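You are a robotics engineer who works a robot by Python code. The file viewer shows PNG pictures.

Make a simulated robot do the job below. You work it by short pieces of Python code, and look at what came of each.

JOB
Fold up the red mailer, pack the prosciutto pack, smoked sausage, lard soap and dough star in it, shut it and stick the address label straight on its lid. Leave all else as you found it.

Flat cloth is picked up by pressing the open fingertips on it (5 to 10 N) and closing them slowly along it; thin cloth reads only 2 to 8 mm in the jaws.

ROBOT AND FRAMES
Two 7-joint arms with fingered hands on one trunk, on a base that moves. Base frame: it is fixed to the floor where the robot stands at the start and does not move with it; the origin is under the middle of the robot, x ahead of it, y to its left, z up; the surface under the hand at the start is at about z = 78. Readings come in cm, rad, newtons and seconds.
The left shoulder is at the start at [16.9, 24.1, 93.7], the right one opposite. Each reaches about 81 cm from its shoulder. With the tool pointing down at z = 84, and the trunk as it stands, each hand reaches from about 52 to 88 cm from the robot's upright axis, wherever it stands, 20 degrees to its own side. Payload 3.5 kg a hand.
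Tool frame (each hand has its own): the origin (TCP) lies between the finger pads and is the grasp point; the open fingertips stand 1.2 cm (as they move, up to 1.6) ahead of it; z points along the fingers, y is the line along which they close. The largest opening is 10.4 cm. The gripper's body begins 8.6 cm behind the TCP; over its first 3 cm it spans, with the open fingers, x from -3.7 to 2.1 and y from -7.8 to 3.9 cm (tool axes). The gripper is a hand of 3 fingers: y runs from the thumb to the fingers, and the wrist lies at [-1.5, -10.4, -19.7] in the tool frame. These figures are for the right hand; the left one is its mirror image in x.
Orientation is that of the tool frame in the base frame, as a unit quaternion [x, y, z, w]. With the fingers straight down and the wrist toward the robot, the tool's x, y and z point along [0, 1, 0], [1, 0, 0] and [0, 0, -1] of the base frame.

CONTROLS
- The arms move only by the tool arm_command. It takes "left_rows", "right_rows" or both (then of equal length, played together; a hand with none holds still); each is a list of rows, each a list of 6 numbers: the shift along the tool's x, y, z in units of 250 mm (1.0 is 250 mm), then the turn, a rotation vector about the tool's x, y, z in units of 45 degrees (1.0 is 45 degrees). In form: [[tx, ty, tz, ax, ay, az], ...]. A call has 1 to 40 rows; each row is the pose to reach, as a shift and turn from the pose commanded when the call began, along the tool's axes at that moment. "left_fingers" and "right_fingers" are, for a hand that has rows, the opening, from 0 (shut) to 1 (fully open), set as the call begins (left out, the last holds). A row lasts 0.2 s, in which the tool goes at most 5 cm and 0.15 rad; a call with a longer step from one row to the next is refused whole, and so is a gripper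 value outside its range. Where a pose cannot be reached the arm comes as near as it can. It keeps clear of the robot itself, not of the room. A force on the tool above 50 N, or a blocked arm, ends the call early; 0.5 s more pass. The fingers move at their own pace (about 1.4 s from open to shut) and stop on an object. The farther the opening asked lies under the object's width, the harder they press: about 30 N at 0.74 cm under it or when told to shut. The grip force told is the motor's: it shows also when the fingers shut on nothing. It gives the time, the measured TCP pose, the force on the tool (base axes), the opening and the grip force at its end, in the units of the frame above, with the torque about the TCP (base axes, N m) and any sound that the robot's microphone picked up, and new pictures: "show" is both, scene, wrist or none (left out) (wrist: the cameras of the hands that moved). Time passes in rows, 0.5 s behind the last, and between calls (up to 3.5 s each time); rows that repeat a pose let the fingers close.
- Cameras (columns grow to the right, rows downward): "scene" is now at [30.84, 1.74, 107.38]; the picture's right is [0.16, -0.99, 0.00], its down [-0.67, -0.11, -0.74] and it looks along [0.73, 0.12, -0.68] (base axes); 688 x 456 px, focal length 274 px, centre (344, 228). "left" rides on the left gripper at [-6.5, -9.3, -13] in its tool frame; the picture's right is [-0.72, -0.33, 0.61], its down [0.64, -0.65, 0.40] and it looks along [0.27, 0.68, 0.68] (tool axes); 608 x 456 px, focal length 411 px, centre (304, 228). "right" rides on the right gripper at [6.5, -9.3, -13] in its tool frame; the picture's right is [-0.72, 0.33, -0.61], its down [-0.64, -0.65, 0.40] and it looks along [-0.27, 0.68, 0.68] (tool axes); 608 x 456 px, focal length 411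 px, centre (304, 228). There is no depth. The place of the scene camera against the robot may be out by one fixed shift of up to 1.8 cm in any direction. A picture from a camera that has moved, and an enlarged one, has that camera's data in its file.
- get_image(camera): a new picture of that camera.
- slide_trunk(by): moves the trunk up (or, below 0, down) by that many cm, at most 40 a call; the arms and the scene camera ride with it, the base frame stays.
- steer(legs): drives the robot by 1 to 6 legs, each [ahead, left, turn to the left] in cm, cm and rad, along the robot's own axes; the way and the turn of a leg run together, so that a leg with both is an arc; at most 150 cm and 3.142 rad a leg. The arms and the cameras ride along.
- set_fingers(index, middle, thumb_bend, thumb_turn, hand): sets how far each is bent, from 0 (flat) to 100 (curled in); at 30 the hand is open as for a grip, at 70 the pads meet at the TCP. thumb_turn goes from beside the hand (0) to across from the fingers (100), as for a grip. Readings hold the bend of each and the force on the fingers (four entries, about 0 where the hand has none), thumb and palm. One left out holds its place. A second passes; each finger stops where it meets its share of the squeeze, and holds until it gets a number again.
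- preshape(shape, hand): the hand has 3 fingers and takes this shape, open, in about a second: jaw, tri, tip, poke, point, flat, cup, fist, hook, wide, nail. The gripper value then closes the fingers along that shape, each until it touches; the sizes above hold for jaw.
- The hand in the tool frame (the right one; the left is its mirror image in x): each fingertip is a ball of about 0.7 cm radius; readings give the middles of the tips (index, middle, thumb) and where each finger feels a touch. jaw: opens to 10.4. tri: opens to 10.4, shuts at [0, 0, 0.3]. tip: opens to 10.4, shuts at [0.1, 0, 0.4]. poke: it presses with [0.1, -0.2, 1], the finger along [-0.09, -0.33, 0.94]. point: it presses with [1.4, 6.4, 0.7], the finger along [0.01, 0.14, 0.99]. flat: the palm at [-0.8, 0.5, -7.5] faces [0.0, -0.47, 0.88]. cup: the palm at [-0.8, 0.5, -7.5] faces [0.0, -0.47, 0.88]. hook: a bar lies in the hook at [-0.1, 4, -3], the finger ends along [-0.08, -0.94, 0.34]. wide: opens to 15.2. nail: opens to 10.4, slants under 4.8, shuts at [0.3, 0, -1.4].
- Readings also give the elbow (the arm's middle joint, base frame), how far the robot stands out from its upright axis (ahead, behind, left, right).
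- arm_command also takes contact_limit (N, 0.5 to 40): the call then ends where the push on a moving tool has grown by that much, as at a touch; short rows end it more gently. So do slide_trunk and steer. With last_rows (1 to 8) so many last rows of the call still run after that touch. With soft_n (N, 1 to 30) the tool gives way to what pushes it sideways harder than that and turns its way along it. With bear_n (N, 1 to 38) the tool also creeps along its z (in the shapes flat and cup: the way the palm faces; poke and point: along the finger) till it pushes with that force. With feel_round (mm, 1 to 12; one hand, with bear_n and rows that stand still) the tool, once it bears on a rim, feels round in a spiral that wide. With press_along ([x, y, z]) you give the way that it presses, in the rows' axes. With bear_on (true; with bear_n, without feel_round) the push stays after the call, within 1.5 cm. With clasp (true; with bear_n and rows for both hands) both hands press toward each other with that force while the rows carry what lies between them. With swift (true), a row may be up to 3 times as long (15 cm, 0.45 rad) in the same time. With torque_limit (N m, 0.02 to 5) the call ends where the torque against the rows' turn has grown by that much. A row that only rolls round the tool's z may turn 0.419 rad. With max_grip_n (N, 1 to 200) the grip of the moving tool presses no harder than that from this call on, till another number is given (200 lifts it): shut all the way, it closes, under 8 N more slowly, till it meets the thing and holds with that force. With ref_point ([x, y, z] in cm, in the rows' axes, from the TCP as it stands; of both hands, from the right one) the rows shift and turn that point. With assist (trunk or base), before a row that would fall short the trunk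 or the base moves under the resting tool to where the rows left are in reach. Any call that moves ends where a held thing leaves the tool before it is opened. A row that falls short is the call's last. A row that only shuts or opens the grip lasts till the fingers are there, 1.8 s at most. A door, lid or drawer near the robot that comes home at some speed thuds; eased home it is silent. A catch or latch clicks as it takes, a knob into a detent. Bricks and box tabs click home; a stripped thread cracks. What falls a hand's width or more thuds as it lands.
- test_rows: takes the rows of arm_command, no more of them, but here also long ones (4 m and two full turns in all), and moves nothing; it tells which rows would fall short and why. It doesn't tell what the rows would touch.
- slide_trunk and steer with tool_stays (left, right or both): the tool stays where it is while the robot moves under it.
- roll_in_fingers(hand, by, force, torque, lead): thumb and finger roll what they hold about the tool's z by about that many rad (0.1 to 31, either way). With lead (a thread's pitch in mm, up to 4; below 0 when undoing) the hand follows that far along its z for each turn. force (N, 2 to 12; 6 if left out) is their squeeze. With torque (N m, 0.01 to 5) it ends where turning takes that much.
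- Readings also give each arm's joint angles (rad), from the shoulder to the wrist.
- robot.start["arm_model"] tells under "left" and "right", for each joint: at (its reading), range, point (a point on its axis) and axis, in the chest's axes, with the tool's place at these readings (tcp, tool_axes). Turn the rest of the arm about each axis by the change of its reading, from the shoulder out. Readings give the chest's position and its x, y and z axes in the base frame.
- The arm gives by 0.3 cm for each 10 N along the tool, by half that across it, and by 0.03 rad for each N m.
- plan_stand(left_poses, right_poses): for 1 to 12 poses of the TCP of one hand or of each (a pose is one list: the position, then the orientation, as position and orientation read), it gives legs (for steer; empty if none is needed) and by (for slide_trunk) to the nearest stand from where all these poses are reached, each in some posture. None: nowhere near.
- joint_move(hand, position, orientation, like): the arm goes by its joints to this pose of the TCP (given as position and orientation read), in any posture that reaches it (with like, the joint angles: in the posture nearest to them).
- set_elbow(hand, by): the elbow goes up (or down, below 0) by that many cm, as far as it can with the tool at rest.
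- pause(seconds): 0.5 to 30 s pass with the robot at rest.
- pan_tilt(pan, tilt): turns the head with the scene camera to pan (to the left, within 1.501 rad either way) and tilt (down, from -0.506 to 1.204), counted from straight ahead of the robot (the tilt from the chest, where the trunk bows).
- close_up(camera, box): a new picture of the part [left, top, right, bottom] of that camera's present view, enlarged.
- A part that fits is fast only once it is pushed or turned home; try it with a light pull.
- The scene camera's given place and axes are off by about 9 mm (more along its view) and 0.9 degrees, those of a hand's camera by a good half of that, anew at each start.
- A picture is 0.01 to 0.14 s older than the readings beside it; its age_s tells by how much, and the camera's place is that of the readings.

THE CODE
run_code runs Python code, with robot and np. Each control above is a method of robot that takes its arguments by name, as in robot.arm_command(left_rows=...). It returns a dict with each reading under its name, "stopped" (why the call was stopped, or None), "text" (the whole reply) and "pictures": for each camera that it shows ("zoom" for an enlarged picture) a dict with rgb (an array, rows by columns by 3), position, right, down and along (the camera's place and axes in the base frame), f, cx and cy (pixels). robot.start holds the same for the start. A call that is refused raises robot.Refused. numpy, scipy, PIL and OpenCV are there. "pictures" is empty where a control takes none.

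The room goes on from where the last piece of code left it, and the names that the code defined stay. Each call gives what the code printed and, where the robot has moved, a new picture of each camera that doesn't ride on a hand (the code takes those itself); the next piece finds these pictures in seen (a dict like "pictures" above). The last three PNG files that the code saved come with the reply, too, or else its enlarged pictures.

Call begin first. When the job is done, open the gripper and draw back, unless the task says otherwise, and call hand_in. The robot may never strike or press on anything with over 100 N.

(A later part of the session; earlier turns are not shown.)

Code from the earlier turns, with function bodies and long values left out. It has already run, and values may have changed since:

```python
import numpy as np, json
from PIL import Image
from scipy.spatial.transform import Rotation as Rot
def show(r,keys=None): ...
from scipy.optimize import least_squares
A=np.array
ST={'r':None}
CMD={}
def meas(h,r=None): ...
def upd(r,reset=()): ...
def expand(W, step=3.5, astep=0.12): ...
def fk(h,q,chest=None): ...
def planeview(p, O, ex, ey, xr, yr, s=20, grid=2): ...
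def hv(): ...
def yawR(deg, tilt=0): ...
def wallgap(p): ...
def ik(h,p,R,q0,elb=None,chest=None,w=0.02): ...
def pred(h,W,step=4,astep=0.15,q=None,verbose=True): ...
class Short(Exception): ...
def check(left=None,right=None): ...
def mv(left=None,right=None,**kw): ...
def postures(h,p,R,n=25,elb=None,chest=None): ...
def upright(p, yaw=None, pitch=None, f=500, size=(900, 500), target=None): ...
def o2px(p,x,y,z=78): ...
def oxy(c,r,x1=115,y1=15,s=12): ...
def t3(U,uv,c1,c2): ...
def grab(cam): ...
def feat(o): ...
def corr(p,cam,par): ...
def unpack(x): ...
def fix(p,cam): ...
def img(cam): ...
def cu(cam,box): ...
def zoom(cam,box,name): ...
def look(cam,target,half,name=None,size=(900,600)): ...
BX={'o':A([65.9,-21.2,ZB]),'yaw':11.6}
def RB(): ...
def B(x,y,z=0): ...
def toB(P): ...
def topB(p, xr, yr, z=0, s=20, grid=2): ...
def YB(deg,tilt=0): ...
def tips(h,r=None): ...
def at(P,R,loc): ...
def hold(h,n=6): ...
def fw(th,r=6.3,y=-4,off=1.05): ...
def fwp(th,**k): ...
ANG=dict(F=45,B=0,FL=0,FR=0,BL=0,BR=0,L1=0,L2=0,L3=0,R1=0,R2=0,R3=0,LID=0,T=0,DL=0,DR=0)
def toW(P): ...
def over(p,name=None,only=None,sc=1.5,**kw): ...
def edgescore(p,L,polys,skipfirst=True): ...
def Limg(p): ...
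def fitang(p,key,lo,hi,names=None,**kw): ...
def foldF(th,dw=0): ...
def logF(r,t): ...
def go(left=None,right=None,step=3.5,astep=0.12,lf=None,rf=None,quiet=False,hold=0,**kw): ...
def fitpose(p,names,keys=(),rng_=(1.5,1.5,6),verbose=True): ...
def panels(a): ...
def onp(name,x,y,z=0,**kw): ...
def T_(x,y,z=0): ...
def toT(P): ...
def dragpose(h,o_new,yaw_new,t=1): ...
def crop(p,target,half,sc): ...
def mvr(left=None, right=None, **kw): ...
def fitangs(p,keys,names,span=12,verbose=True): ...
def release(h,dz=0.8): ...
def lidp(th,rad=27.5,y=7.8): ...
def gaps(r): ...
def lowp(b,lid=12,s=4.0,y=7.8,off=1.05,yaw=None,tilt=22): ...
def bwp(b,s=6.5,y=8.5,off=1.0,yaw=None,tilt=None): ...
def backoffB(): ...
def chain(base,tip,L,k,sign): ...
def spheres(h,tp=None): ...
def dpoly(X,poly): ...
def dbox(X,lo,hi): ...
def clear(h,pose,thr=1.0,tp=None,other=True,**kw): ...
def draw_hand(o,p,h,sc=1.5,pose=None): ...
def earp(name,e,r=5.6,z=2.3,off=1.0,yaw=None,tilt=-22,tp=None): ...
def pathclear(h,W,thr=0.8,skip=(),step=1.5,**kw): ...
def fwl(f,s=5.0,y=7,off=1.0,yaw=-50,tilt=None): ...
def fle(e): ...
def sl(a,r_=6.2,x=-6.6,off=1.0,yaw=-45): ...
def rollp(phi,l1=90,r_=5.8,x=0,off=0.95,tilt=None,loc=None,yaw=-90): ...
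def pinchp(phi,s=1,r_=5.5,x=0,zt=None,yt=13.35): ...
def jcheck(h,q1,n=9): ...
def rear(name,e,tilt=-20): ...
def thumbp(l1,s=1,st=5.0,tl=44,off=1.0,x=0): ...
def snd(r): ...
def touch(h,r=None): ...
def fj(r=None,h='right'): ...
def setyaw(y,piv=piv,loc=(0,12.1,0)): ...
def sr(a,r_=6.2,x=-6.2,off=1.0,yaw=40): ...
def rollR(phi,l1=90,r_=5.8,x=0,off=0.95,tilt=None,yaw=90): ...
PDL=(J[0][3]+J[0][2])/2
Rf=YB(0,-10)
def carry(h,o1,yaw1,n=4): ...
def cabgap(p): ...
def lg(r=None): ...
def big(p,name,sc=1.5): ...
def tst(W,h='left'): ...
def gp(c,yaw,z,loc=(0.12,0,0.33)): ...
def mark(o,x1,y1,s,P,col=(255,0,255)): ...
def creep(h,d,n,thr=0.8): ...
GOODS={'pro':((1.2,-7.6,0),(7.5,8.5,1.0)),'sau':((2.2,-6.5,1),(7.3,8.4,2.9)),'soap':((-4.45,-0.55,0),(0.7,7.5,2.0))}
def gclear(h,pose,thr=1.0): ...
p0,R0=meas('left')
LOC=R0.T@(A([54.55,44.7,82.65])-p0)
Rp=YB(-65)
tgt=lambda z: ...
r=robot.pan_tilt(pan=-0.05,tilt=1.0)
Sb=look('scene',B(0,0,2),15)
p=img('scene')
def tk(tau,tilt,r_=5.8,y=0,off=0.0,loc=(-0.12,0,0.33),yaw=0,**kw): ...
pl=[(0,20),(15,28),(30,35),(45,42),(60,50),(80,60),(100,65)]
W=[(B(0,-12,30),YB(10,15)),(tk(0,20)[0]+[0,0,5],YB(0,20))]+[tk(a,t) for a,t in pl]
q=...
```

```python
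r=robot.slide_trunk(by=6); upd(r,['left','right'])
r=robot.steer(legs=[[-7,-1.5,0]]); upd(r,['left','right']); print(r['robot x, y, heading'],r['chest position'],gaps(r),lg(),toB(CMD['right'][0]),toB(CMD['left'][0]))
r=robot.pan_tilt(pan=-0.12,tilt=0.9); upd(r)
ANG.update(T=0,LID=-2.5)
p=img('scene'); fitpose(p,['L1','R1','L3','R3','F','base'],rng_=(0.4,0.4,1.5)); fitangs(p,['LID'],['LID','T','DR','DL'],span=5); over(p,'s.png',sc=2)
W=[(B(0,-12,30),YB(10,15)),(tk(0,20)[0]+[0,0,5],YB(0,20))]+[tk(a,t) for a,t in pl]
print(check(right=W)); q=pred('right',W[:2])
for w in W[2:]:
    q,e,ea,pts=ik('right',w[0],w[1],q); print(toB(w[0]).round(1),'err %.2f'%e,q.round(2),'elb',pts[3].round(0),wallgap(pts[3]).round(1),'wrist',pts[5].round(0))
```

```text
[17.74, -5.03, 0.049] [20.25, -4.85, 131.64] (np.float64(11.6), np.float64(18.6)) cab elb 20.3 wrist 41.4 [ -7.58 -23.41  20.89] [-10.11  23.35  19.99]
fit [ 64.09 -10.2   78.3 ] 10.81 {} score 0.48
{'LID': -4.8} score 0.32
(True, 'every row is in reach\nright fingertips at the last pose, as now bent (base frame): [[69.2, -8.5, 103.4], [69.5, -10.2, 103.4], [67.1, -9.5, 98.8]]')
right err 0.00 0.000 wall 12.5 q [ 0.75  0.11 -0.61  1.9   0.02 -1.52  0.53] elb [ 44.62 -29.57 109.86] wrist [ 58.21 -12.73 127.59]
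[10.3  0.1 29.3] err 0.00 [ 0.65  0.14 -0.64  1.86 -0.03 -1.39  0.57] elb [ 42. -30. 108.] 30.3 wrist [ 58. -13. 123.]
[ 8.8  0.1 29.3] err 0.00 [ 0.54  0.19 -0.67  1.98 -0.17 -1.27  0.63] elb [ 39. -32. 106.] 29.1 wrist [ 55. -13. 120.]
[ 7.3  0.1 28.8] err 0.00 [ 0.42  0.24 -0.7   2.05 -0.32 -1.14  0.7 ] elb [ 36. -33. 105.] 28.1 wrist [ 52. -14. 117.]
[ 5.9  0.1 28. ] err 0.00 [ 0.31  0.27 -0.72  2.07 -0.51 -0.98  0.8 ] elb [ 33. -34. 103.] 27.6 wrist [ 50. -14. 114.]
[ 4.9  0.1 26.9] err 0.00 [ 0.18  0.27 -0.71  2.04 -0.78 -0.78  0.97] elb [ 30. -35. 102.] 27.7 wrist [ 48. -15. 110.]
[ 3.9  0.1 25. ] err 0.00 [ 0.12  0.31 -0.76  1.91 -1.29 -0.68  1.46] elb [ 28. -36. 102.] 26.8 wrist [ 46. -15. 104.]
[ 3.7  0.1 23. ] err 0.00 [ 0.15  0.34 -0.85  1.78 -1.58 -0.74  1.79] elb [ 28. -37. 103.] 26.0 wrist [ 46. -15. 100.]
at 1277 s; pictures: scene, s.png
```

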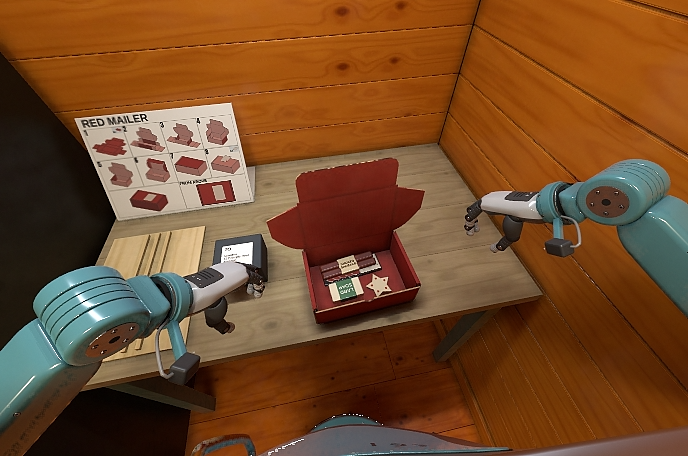

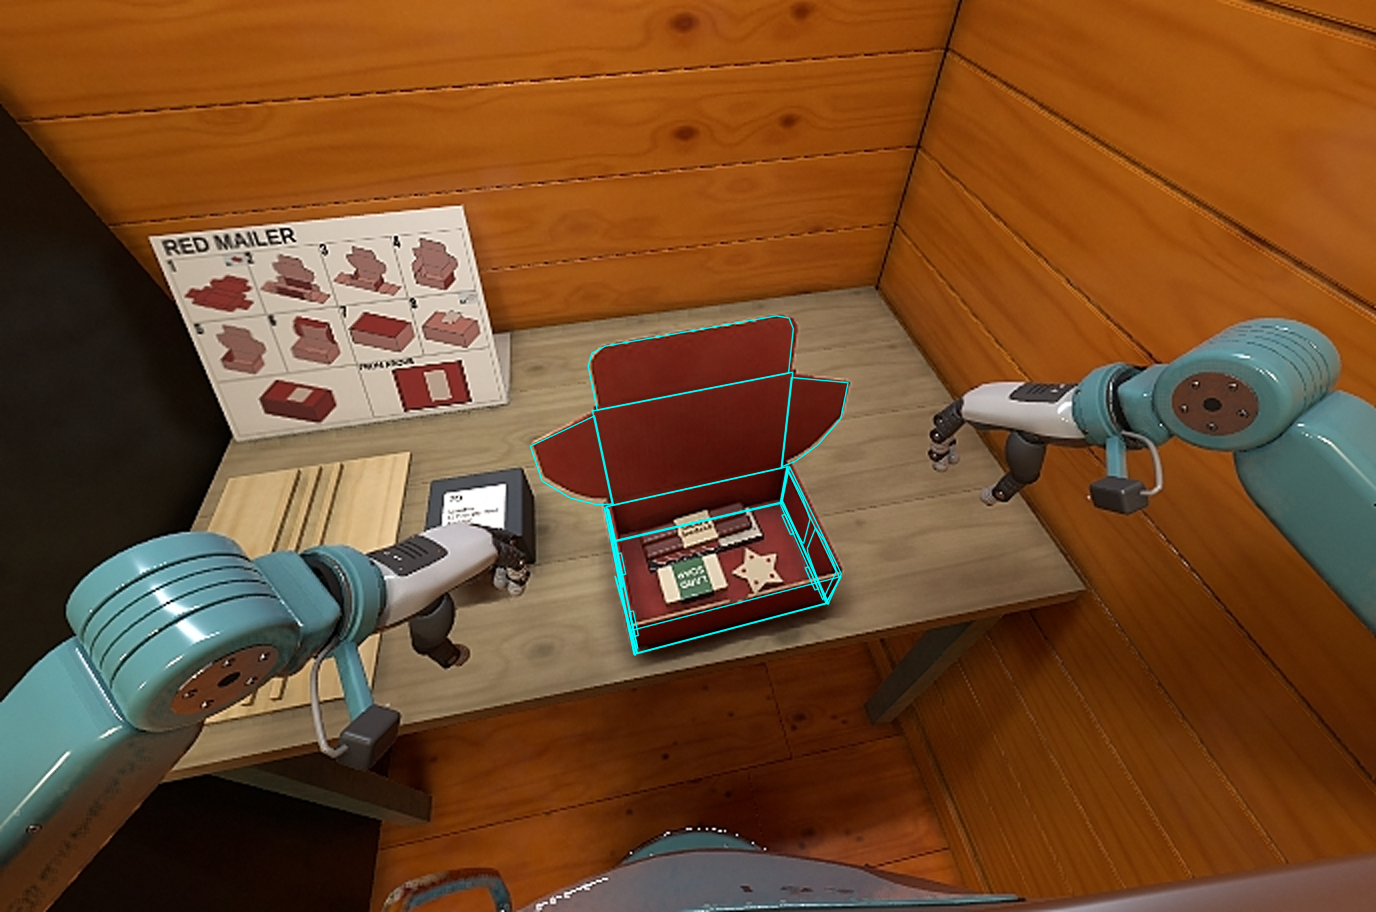

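```python
BX['o']=A([64.7,-10.0,78.3]); BX['yaw']=10.1; ANG.update(LID=-2.8,T=0)
r=robot.set_elbow(hand='right',by=-7); upd(r,['right']); print(gaps(r))
R_=YB(-80,16)
r=mvr(left=[at(B(-3.5,13,14),R_,PDL)],quiet=True)
r=robot.set_fingers(thumb_bend=8,hand='left'); upd(r)
for k in range(2): r=robot.set_fingers(index=86,middle=92,hand='left'); upd(r)
J=A(fj(h='left'))*[-1,1,1]; PDL=(J[0][3]+J[0][2])/2
print(clear('left',at(B(-3.5,11.85,8.9),R_,PDL),1.5))
r=mvr(left=[at(B(-3.5,11.85,10.0),R_,PDL)],step=1.5,quiet=True)
r=go(left=(CMD['left'][0]+[0,0,-1.6],R_),step=0.2,contact_limit=4,quiet=True); print(touch('left'))
r=mvr(left=(CMD['left'][0]+[0,0,-0.6],R_),step=0.2,hold=2,quiet=True); print(touch('left'),r['left_force'],snd(r))
W=[(B(-2,-18,27),YB(15,15)),(B(2,-6,35),YB(5,20)),(tk(0,20)[0]+[0,0,5.5],YB(0,20))]
print(pathclear('right',W,2.5))
r=mv(right=W,rf=0.42,quiet=True); print(gaps(r),r['right_elbow'])
Rc=look('right',onp('T',37,0),8,size=(1000,800)); over(Rc,'r.png',sc=1,only=['T','LID'])
```

```text
(np.float64(21.1), np.float64(18.7))
{'FL': 'index3 0.3', 'L1': 'index3 0.1', 'L3': 'index3 0.0'}
STOPPED: stopped in row 8 (left hand): the force on the tool changed by as much as was asked; the commanded pose now lies on the row's line, as far along as the tool got
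L p=[60.18 -0.18 84.85] F=[0.  0.2 1.9] w=4.68 ff=[2.5 0.  0.  0.1 0.  0.1] elb=[ 33.28  29.88 106.11]
R p=[ 61.45 -34.38  99.18] F=[-0.2 -1.1  0. ] w=3.62 ff=[0.1 0.1 0.  0.  0.  0. ] elb=[ 29.31 -41.49 104.64]
left joints allow a turn about the tool's z of: [2.618, -1.047]
stops so far: 1
stopped in row 8 (left hand): the force on the tool changed by as much as was asked; the commanded pose now lies on the row's line, as far along as the tool got
[[-3.5, 12.05, 8.1], None, None]
[[-3.58, 11.95, 8.01], None, None] [1.3, 0.0, 10.4] []
{}
(np.float64(28.8), np.float64(46.0)) [45.87, -31.29, 111.63]
at 1292 s; pictures: scene, r.png
```

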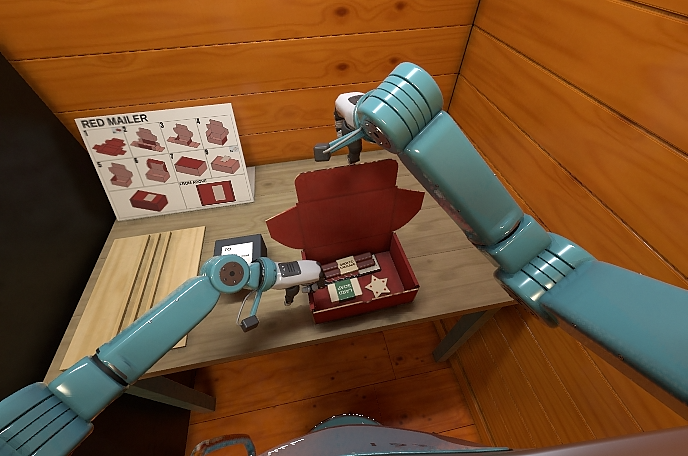

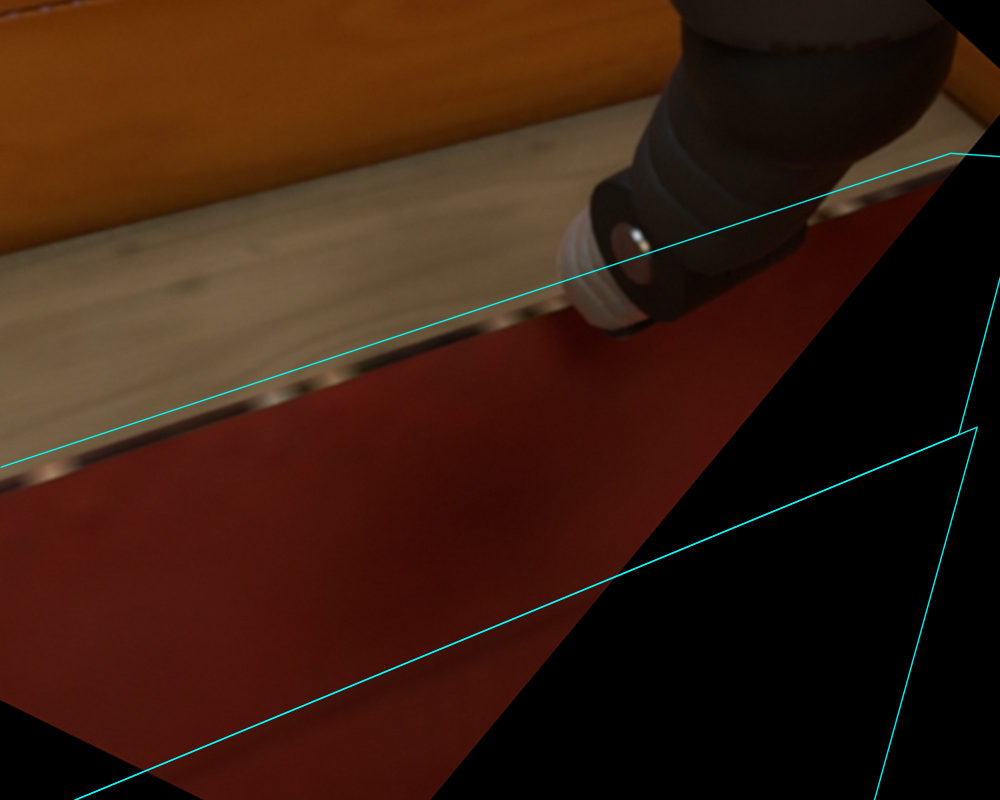

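```python
ANG['LID']=-1.2
r=mv(right=tk(0,20,r_=5.6),step=1,hold=1,quiet=True); print(r['right_finger forces'],toB(tips('right')).round(2))
r=mvr(right=CMD['right'],rf=0.0,max_grip_n=15,hold=7,quiet=True); print(r['right_finger forces'],r.get('right_mean force'),touch('right'),r['right_width'],r['left_force'])
p=img('scene'); over(p,'s.png',sc=2)
look('right',onp('T',35,0),8,'r.png')
```

```text
[0.0, 0.0, 0.1, 0.0, 0.0, 0.0] [[11.89  0.48 29.82]
 [11.95 -1.11 29.8 ]
 [ 6.36 -0.04 27.84]]
[11.7, 2.2, 0.1, 0.0, 14.7, 0.0] [-0.43, 0.15, 0.13] [[8.96, 0.84, 30.56], [8.95, -1.09, 29.04], [8.66, 0.05, 28.42]] 0.0 [-1.4, 0.1, 10.3]
at 1298 s; pictures: scene, s.png, r.png
```

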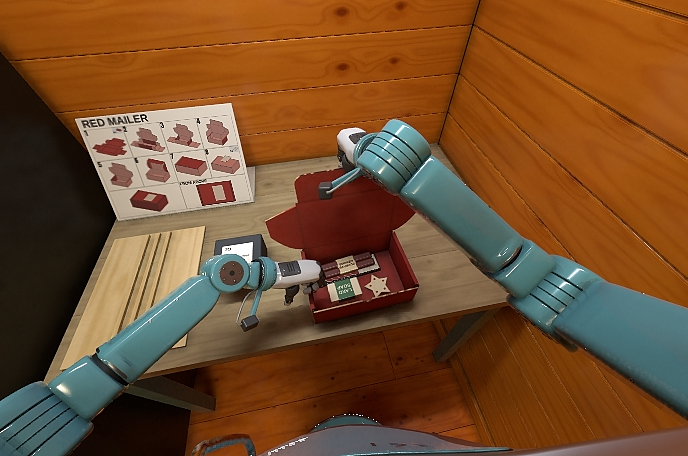

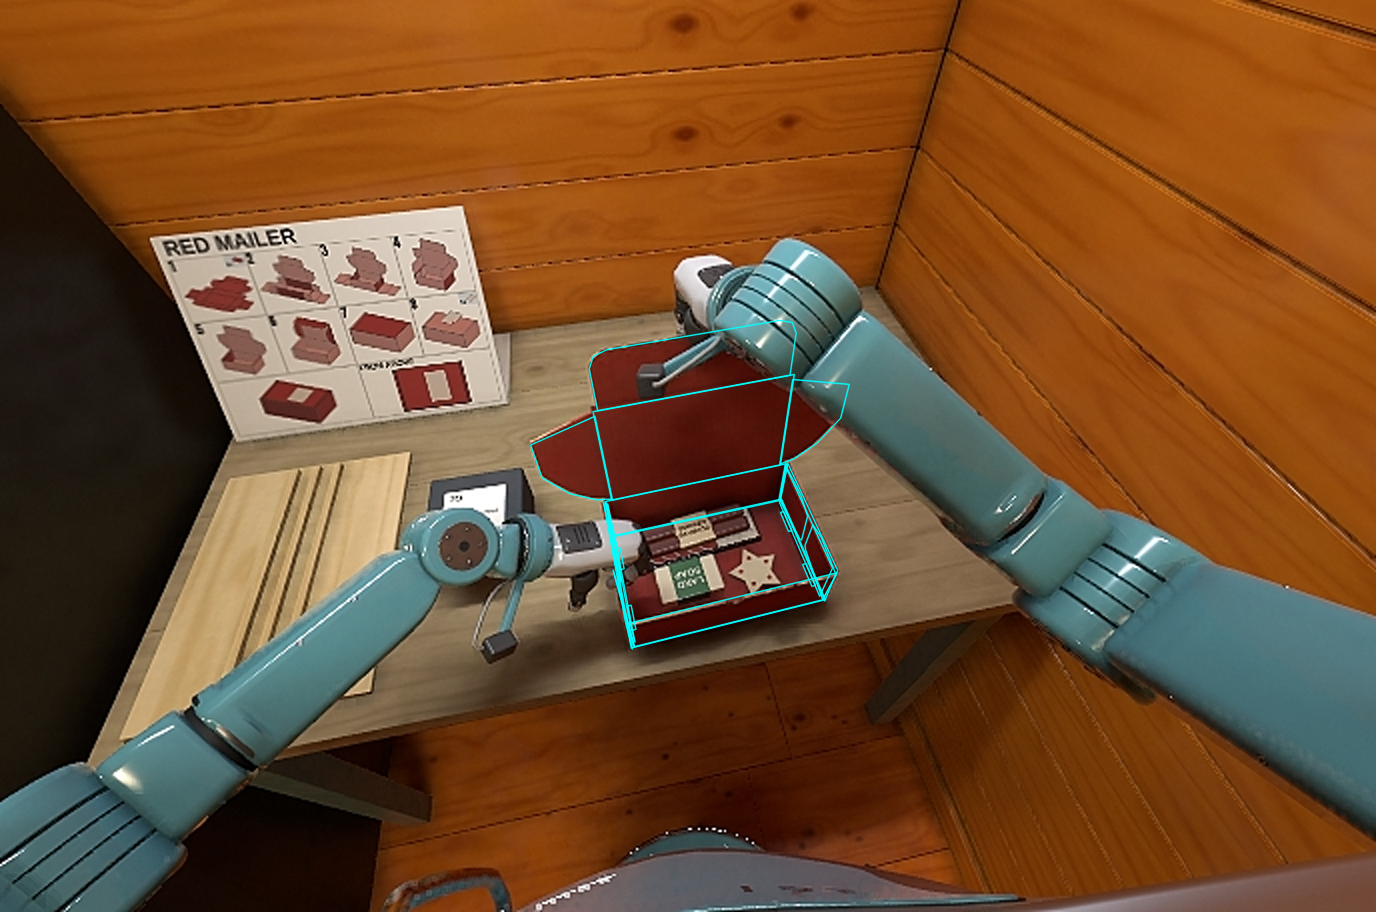

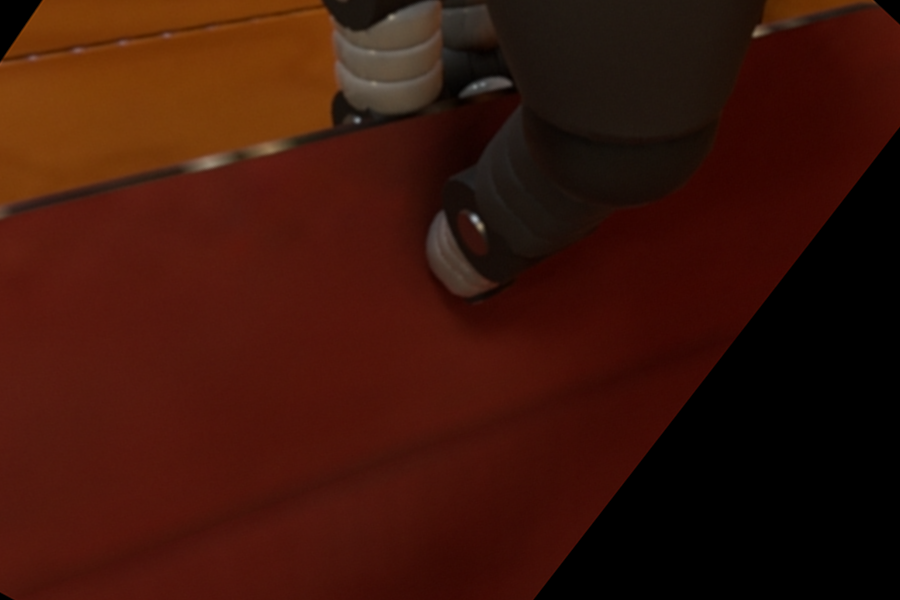

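```python
print(ST['r']['right_wrist_torque'])
pm=toB(CMD['right'][0]+CMD['right'][1]@A([-0.12,0,0.33])); print(pm)
CR=A([8.75,0,23.35]); rr=np.hypot(*(pm-CR)[[0,2]]); a0=np.degrees(np.arctan2(CR[0]-pm[0],pm[2]-CR[2])); print(rr,a0)
def tk2(a,tilt,r_=None):
    r_=r_ or rr; P=A([CR[0]-r_*np.sin(np.radians(a)),pm[1],CR[2]+r_*np.cos(np.radians(a))]); return at(toW(P),YB(0,tilt),(-0.12,0,0.33))
for a,t in [(10,30),(20,36),(32,42),(45,48)]:
    r=mvr(right=tk2(a,t),step=0.5,astep=0.06,hold=2,quiet=True); print(a,r.get('right_mean force'),r['right_wrist_torque'],r['right_finger forces'],touch('right'),r['left_force'])
    if np.linalg.norm(r['right_force'])>16: break
p=img('scene'); over(p,'s.png',sc=2,T=a)
look('right',onp('T',33,0),8,'r.png')
```

```text
[-0.03, 0.16, -0.1]
[ 9.1   0.   28.92]
5.5849145914677845 -3.5845411524455995
10 [-1.05, 1.02, 0.61] [0.0, 0.26, -0.08] [12.9, 2.6, 0.1, 0.1, 16.9, 0.1] [[7.41, 0.93, 30.58], [7.64, -1.07, 28.9], [7.54, 0.13, 28.29]] [-1.3, 2.3, 8.1]
20 [-1.97, 0.37, 2.69] [-0.01, 0.23, -0.08] [15.3, 2.9, 0.0, 0.0, 18.4, 0.0] [[5.81, 1.23, 30.17], [6.41, -1.02, 28.84], [6.34, 0.32, 28.19]] [1.1, -0.7, 11.6]
32 [-2.19, -0.4, 5.71] [-0.03, 0.22, -0.04] [14.9, 3.6, 0.0, 0.0, 17.5, 0.0] [[4.73, 0.95, 29.93], [5.43, -0.9, 28.46], [5.37, 0.29, 27.94]] [1.2, -6.2, 8.5]
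45 [-2.43, -0.9, 9.43] [0.03, 0.13, -0.01] [14.3, 4.3, 0.1, 0.1, 15.3, 0.0] [[4.68, 0.76, 27.57], [4.6, -0.95, 27.95], [4.43, 0.15, 27.41]] [-1.6, -1.3, 11.3]
at 1305 s; pictures: scene, s.png, r.png
```

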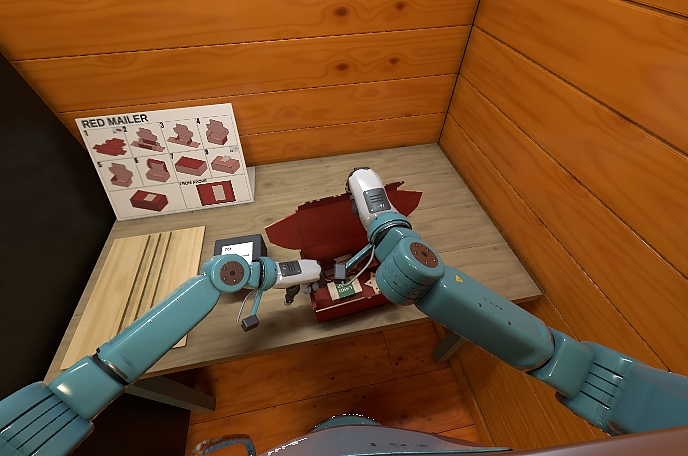

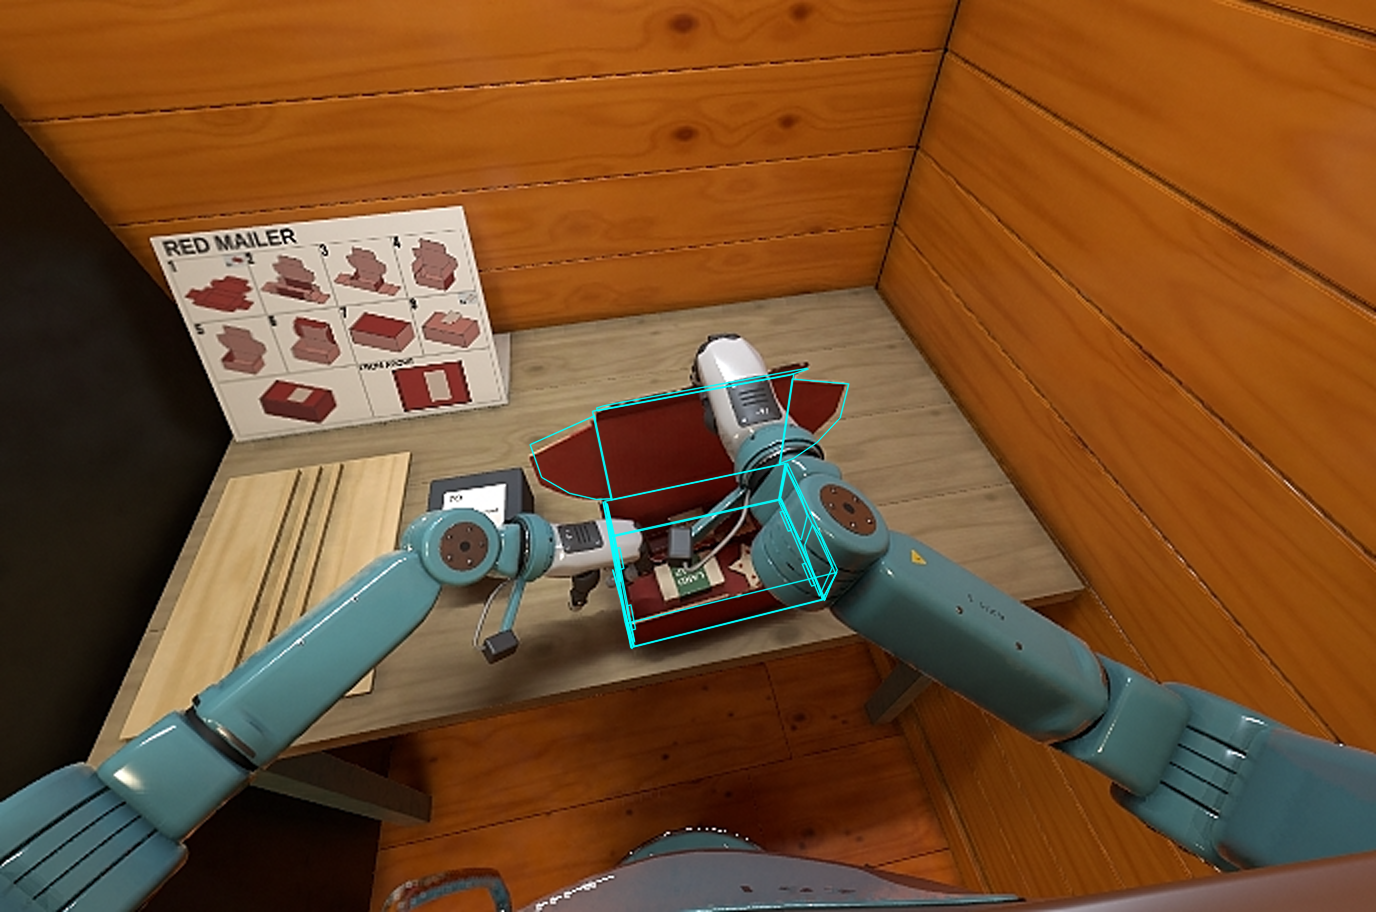

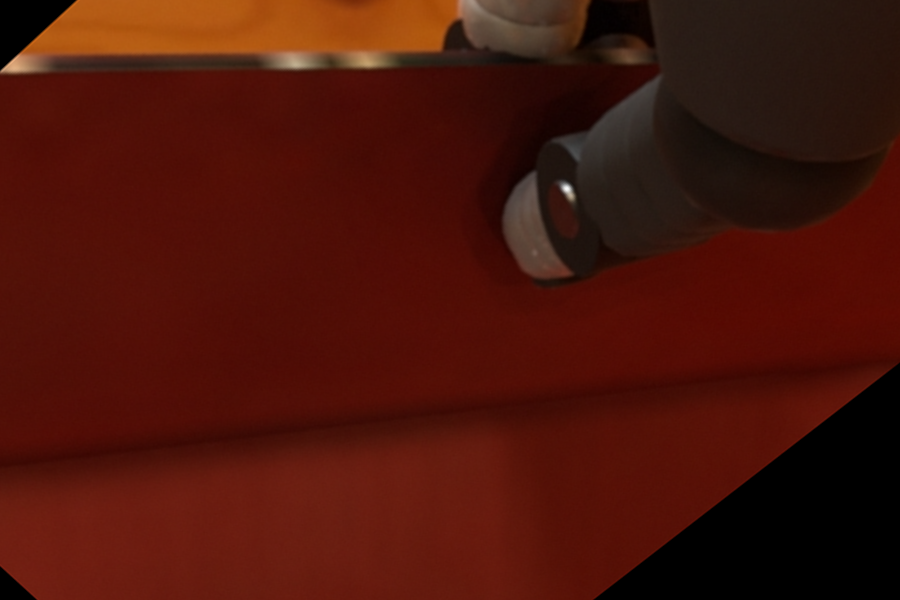

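```python
for a,t in [(57,56),(70,63),(83,68),(95,72)]:
    r=mvr(right=tk2(a,t),step=0.5,astep=0.06,hold=2,quiet=True); print(a,r.get('right_mean force'),r['right_wrist_torque'],r['right_finger forces'],touch('right'),r['left_force'],r['right_elbow'])
    if np.linalg.norm(r['right_force'])>16: break
p=img('scene'); over(p,'s.png',sc=2,T=a)
pl_=img('left'); over(pl_,'l.png',T=a,only=['T','LID','DL','DR'])
pr_=img('right'); over(pr_,'r.png',T=a,only=['T','LID','DL','DR'])
```

```text
57 [-2.25, -1.62, 8.6] [0.06, -0.01, -0.02] [14.0, 4.5, 0.1, 0.1, 13.5, 0.1] [[4.15, 0.71, 26.74], [3.98, -1.07, 26.91], [3.96, 0.08, 26.6]] [-0.6, 1.8, 7.0] [30.98, -37.37, 103.33]
70 [-1.49, -0.64, 6.85] [-0.03, -0.03, 0.02] [11.4, 6.0, 0.0, 0.1, 12.3, 0.0] [[3.67, 0.51, 25.61], [3.42, -0.98, 25.72], [3.24, 0.13, 25.45]] [0.2, 2.4, 9.6] [29.68, -37.23, 103.07]
83 [-1.47, 0.27, 5.97] [0.01, -0.08, 0.05] [12.5, 5.7, 0.1, 0.1, 12.5, 0.0] [[3.43, 0.53, 24.36], [3.2, -1.06, 24.21], [2.96, 0.17, 24.05]] [-0.6, -5.9, 8.7] [29.68, -37.23, 103.07]
95 [-1.72, 0.49, 8.92] [-0.01, -0.3, 0.0] [14.7, 9.0, 0.1, 0.1, 14.7, 0.1] [[3.44, 0.5, 23.26], [3.63, -1.35, 23.39], [2.72, 0.13, 23.01]] [-0.9, -4.2, 9.9] [30.22, -36.65, 103.33]
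at 1311 s; pictures: scene, s.png, l.png, r.png
```

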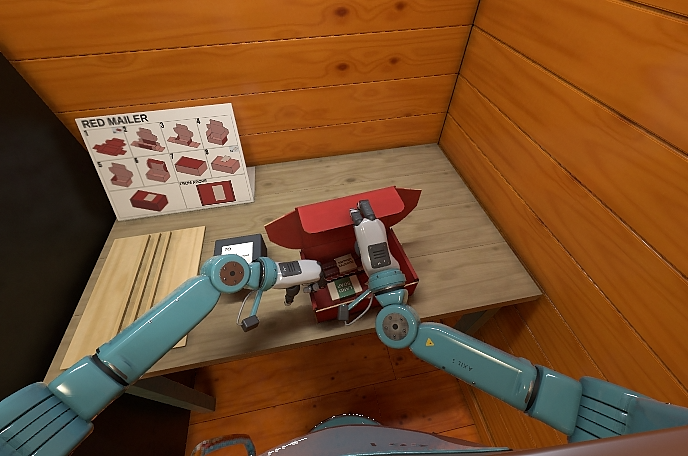

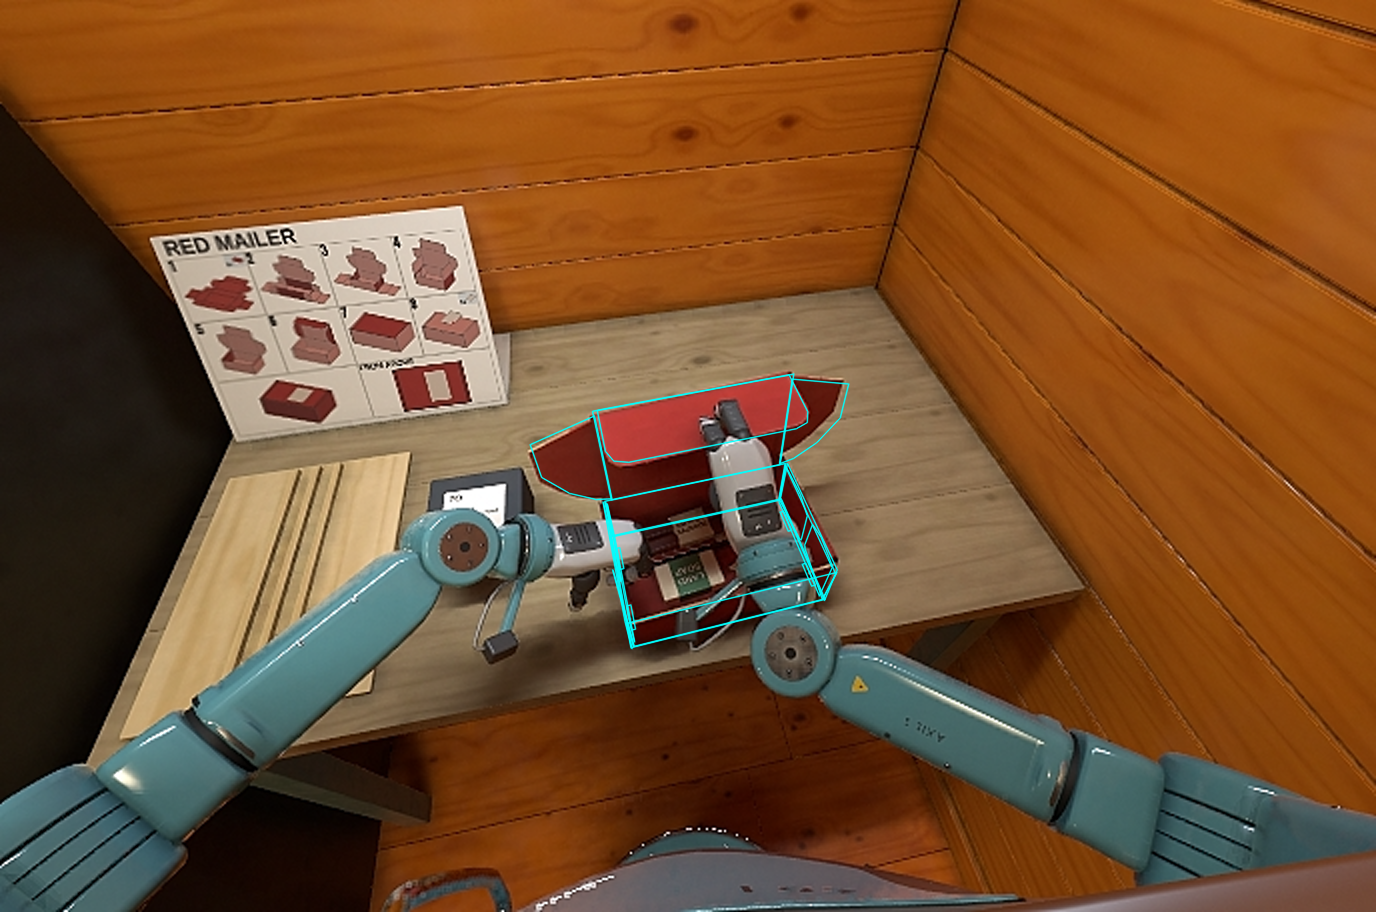

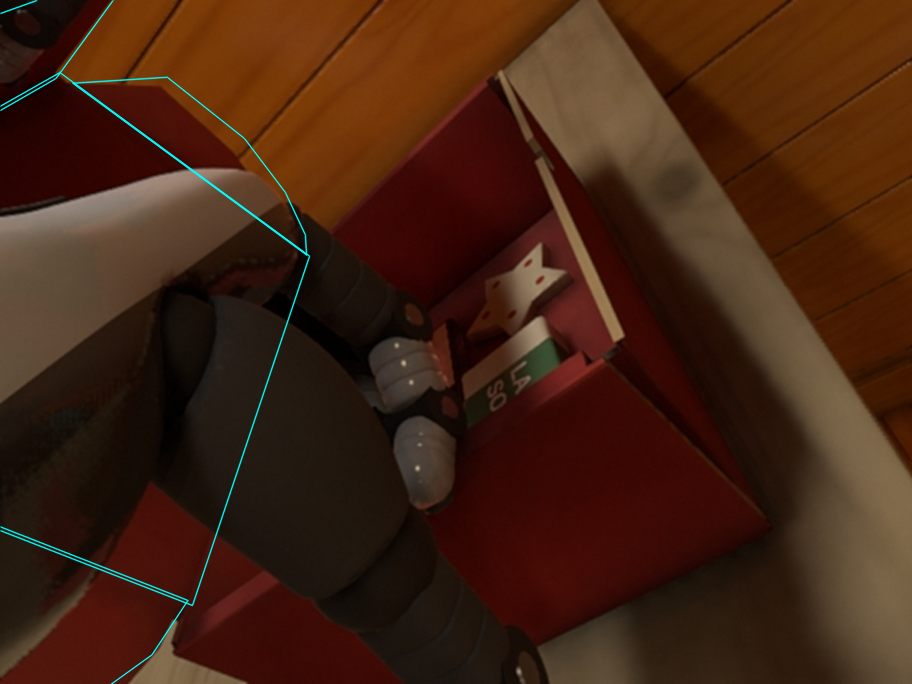

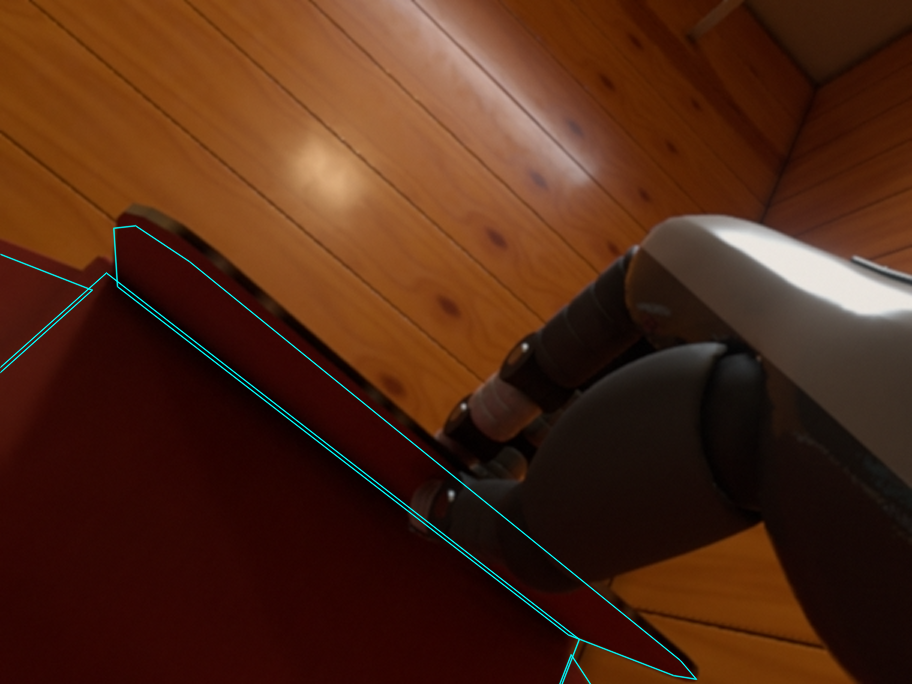

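```python
r=mvr(right=tk2(102,75),step=0.5,astep=0.06,hold=2,quiet=True); print(r.get('right_mean force'),r['right_wrist_torque'],r['right_finger forces'],touch('right'))
r=robot.set_fingers(thumb_bend=45,hand='right'); upd(r); print(r['right_finger forces'],touch('right'),r.get('right_mean force'))
for a,t in [(94,72),(86,69),(78,66),(70,63),(62,60)]:
    r=mvr(right=tk2(a,t),step=0.5,astep=0.06,hold=1,quiet=True); print(a,r['right_finger forces'],touch('right'))
    if max(r['right_finger forces'])<0.25: break
p=img('scene'); over(p,'s.png',sc=2,T=a)
```

```text
[-1.69, 1.36, 10.42] [0.0, -0.39, -0.03] [16.1, 10.3, 0.0, 0.0, 15.1, 0.0] [[3.58, 0.54, 22.89], [3.82, -1.4, 22.88], [2.72, -0.04, 22.47]]
[3.0, 0.5, 0.0, 0.0, 0.0, 0.0] [[3.76, 0.54, 22.39], [3.41, -0.96, 22.12], None] [-1.3, -0.12, 5.01]
94 [1.9, 0.6, 0.1, 0.0, 0.0, 0.0] [[3.8, 0.34, 23.05], [3.48, -1.09, 23.0], None]
86 [1.0, 0.3, 0.1, 0.1, 0.0, 0.0] [[3.59, 0.5, 23.5], [3.3, -1.05, 23.6], None]
78 [0.5, 0.2, 0.1, 0.0, 0.0, 0.0] [[3.77, 0.67, 24.45], None, None]
70 [0.0, 0.1, 0.0, 0.0, 0.1, 0.0] []
at 1319 s; pictures: scene, s.png
```

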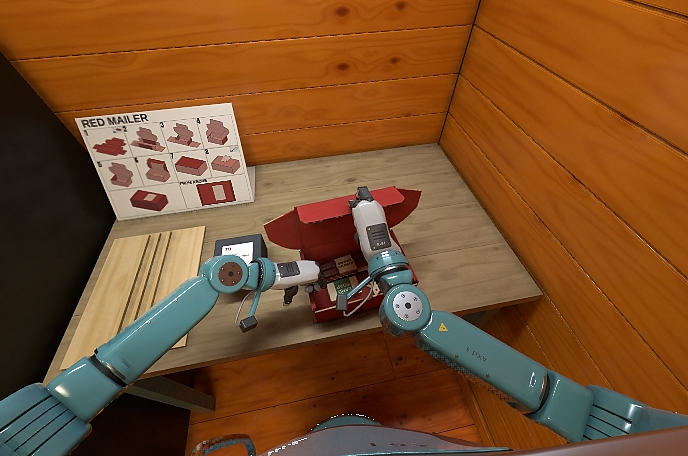

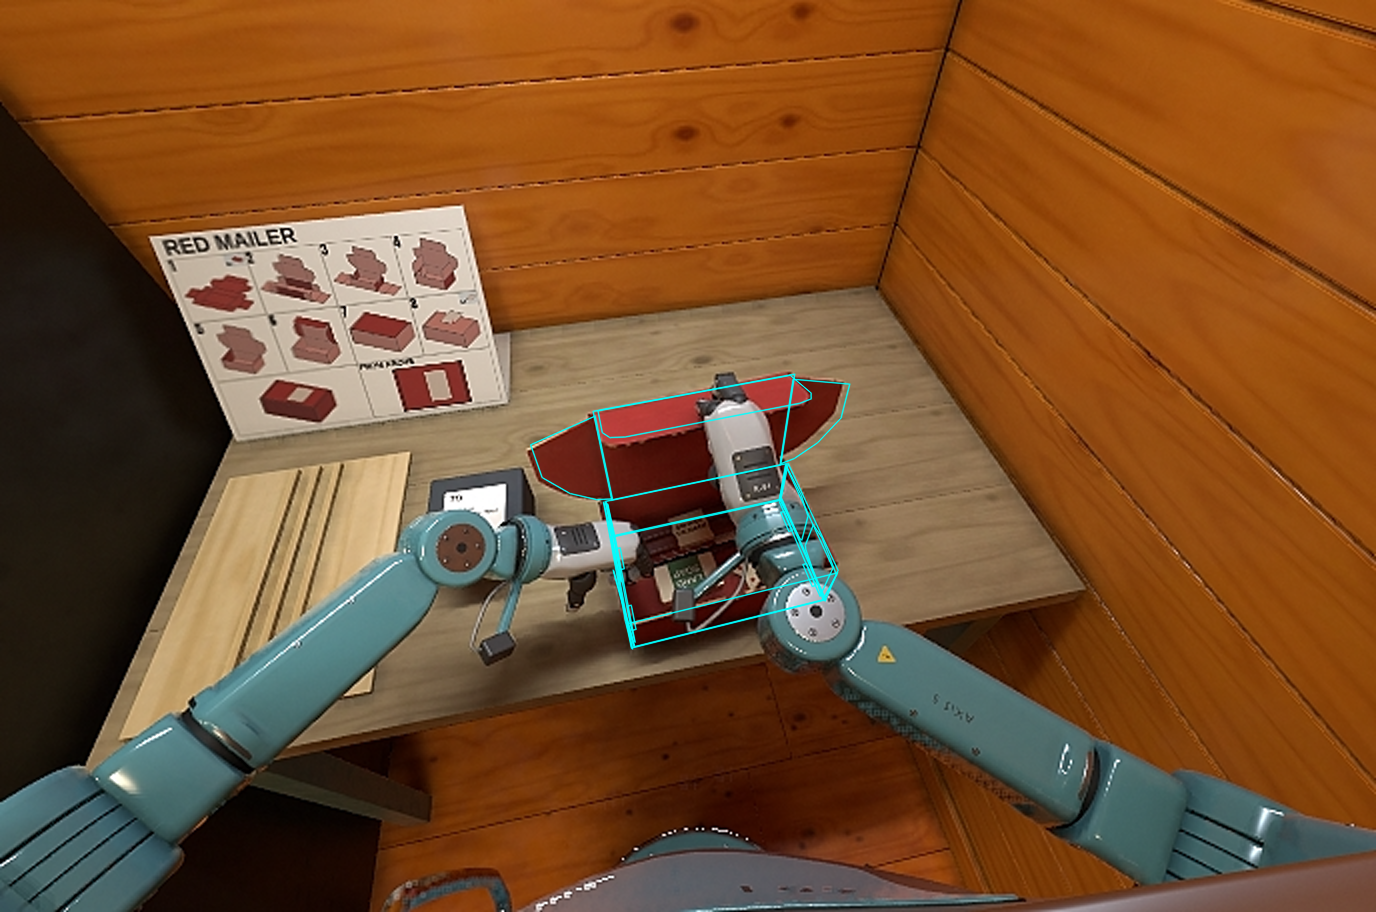

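```python
ANG['T']=74
p0,R0=CMD['right']
r=mvr(right=[(p0+RB()@[-5,0,1.5],R0),(B(-6,-18,28),YB(30,30)),(B(-2,-26,26),YB(70,5))],max_grip_n=200,quiet=True); print(gaps(r),r['right_elbow'])
r=robot.preshape(shape='point',hand='right'); upd(r); print(r['right_fingertips'],r['right_bend'])
r=mvr(left=(CMD['left'][0]+[0,0,1.5],CMD['left'][1]),step=0.4,quiet=True)
r=mvr(left=(CMD['left'][0]+RB()@[-2,0,6],CMD['left'][1]),quiet=True)
r=robot.preshape(shape='jaw',hand='left'); upd(r)
p=img('scene'); fitpose(p,['L1','R1','L3','R3','B','base','DR','DL'],rng_=(0.4,0.4,1.5)); fitangs(p,['LID','T'],['LID','T','DR','DL'],span=6); over(p,'s.png',sc=2)
Rf=YB(0,-8); W=[(B(-8.1,3,12),Rf),(B(-8.1,2,4.8),Rf)]
print(check(left=W))
```

```text
STOPPED: stopped in row 8 (right hand): the arm was blocked; the commanded pose is now the measured one
L p=[60.31  0.01 84.77] F=[-0.3 -1.3  4.3] w=4.41 ff=[3.4 0.  0.  0.  0.1 0. ] elb=[ 33.59  29.82 106.15]
R p=[ 62.47 -20.74 105.78] F=[-1.   0.4  0.2] w=3.16 ff=[0.1 0.1 0.  0.  0.1 0. ] elb=[ 36.56 -55.46 125.92]
right joints allow a turn about the tool's z of: [1.745, -0.698]
the right forearm leant on something, up to 37 N
stops so far: 2
stopped in row 8 (right hand): the arm was blocked; the commanded pose is now the measured one
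Traceback (most recent call last):
  File "code204", line 3, in <module>
    r=mvr(right=[(p0+RB()@[-5,0,1.5],R0),(B(-6,-18,28),YB(30,30)),(B(-2,-26,26),YB(70,5))],max_grip_n=200,quiet=True); print(gaps(r),r['right_elbow'])
  File "code56", line 7, in mvr
    try: return mv(None if L is None else list(L),None if Rr_ is None else list(Rr_),**kw)
                ~~^^^^^^^^^^^^^^^^^^^^^^^^^^^^^^^^^^^^^^^^^^^^^^^^^^^^^^^^^^^^^^^^^^^^^^^^
  File "code15", line 20, in mv
    return go(left,right,**kw)
  File "code37", line 30, in go
    if r['stopped'] and 'contact_limit' not in kw and 'torque_limit' not in kw and not kw.get('_ok'): raise Short('stopped')
                                                                                                      ^^^^^^^^^^^^^^^^^^^^^^
Short: stopped
at 1322 s; pictures: scene
```

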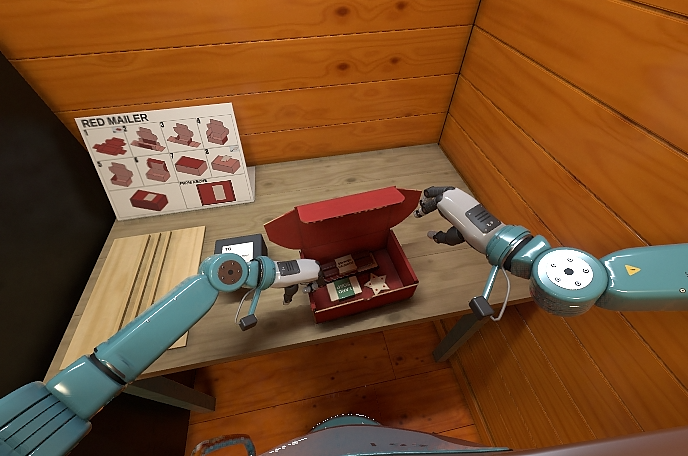

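```python
r=robot.set_elbow(hand='right',by=-22); upd(r,['right']); show(r); print(gaps(r),r['right_joint angles'])
def egap(h,r=None):
    r=r or ST['r']; e=A(r[h+'_elbow']); return float(wallgap(e) if h=='right' else cabgap(e))
def sm(h,W,step=3.0,astep=0.11,n=2,lim=18,**kw):
    # free-air move in short pieces; keeps the elbow low and off the wall or the cabinet
    W=list(W) if isinstance(W,list) else [W]
    ok,t=check(**{h:list(W)})
    if not ok: raise Short(t)
    P=expand({h:list(W)},step,astep)[h]; i=0; worst=99
    while i<len(P):
        if egap(h)<lim and ST['r'][h+'_elbow'][2]>101:
            keep=CMD[h]; r=robot.set_elbow(hand=h,by=-min(10,ST['r'][h+'_elbow'][2]-99)); upd(r)
        k=n if egap(h)<27 else 2*n
        r=mvr(**{h:P[i:i+k]},step=step*1.2,astep=astep*1.2,quiet=True,**kw); kw={}; i+=k; worst=min(worst,egap(h))
    print(h,'done; least elbow gap %.1f'%worst,'elb',r[h+'_elbow'])
    return r
```

```text
STOPPED: stopped (right hand): the arm was blocked; the commanded pose is now the measured one
L p=[60.27 -0.09 84.8 ] F=[ 0.8 -1.6  2.1] w=5.1 ff=[2.2 0.  0.  0.  0.  0. ] elb=[ 33.59  29.82 106.15]
R p=[ 62.48 -20.72 105.97] F=[0.1 0.5 0.5] w=3.16 ff=[0.1 0.1 0.1 0.  0.  0. ] elb=[ 36.17 -55.58 125.69]
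right hand out of reach, approached as far as the arm can: row 1
the right forearm leant on something, up to 27 N
stops so far: 3
stopped (right hand): the arm was blocked; the commanded pose is now the measured one
(np.float64(6.4), np.float64(28.6)) [1.251, 1.22, -1.951, 2.33, -0.787, -0.829, 1.925]
at 1323 s; pictures: scene
```

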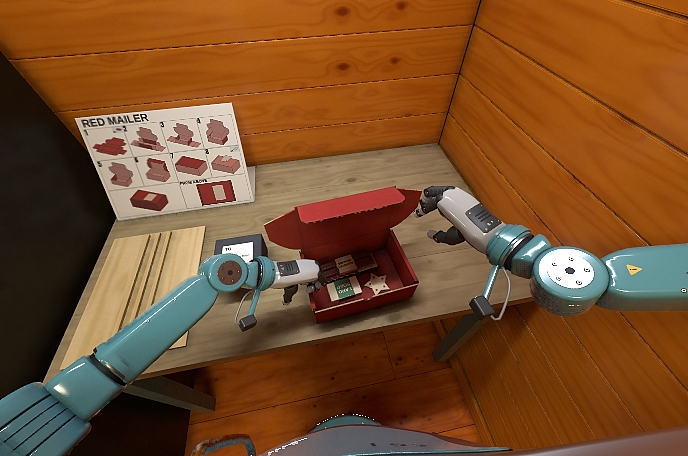

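```python
CMD['right']=meas('right'); p0,R0=CMD['right']; print(toB(p0))
P,R,pts=fk('right',ST['r']['right_joint angles']); print(pts.round(1))
q=A(ST['r']['right_joint angles'])
for z in (132,126,120,114,108,102):
    q2,e,ea,pp=ik('right',p0,R0,q,elb=A([pts[3][0],pts[3][1],z]),w=0.3); 
    def f(qq):
        P_,R__,pt=fk('right',qq); return np.r_[P_-p0,20*Rot.from_matrix(R0.T@R__).as_rotvec(),pt[3][2]-z,0.01*(qq-q)]
    s=least_squares(f,q); pt=fk('right',s.x)[2]; print(z,pt[3].round(1),wallgap(pt[3]).round(1),s.x.round(2))
for d in (4,8,12): print(d,clear('right',(p0+[-2,d,0],R0),3))
```

```text
[ -4.07 -10.16  27.67]
[[ 22.9 -21.9 131.5]
 [ 23.3 -28.6 131.5]
 [ 26.6 -36.9 130.4]
 [ 36.1 -55.4 125.8]
 [ 40.2 -48.7 120.7]
 [ 44.5 -31.9 113.2]
 [ 49.3 -29.3 112.2]]
132 [ 41.9 -52.4 132. ] 8.5 [ 1.8   1.01 -2.61  2.33 -0.83 -1.07  2.2 ]
126 [ 36.3 -55.4 126. ] 6.4 [ 1.28  1.22 -1.98  2.33 -0.78 -0.84  1.93]
120 [ 31.2 -55.5 120. ] 6.9 [ 0.47  1.2  -1.07  2.33 -0.63 -0.64  1.59]
114 [ 26.4 -53.1 114. ] 9.9 [ 0.02  1.   -0.52  2.33 -0.32 -0.5   1.1 ]
108 [ 22.1 -47.7 108. ] 15.8 [-0.15  0.7  -0.22  2.33  0.22 -0.48  0.36]
102 [ 19.  -34.1 102. ] 29.7 [-0.19  0.17  0.08  2.33  0.75 -0.78 -0.52]
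4 {}
8 {}
12 {}
at 1323 s; pictures: none, as the robot has not moved
```

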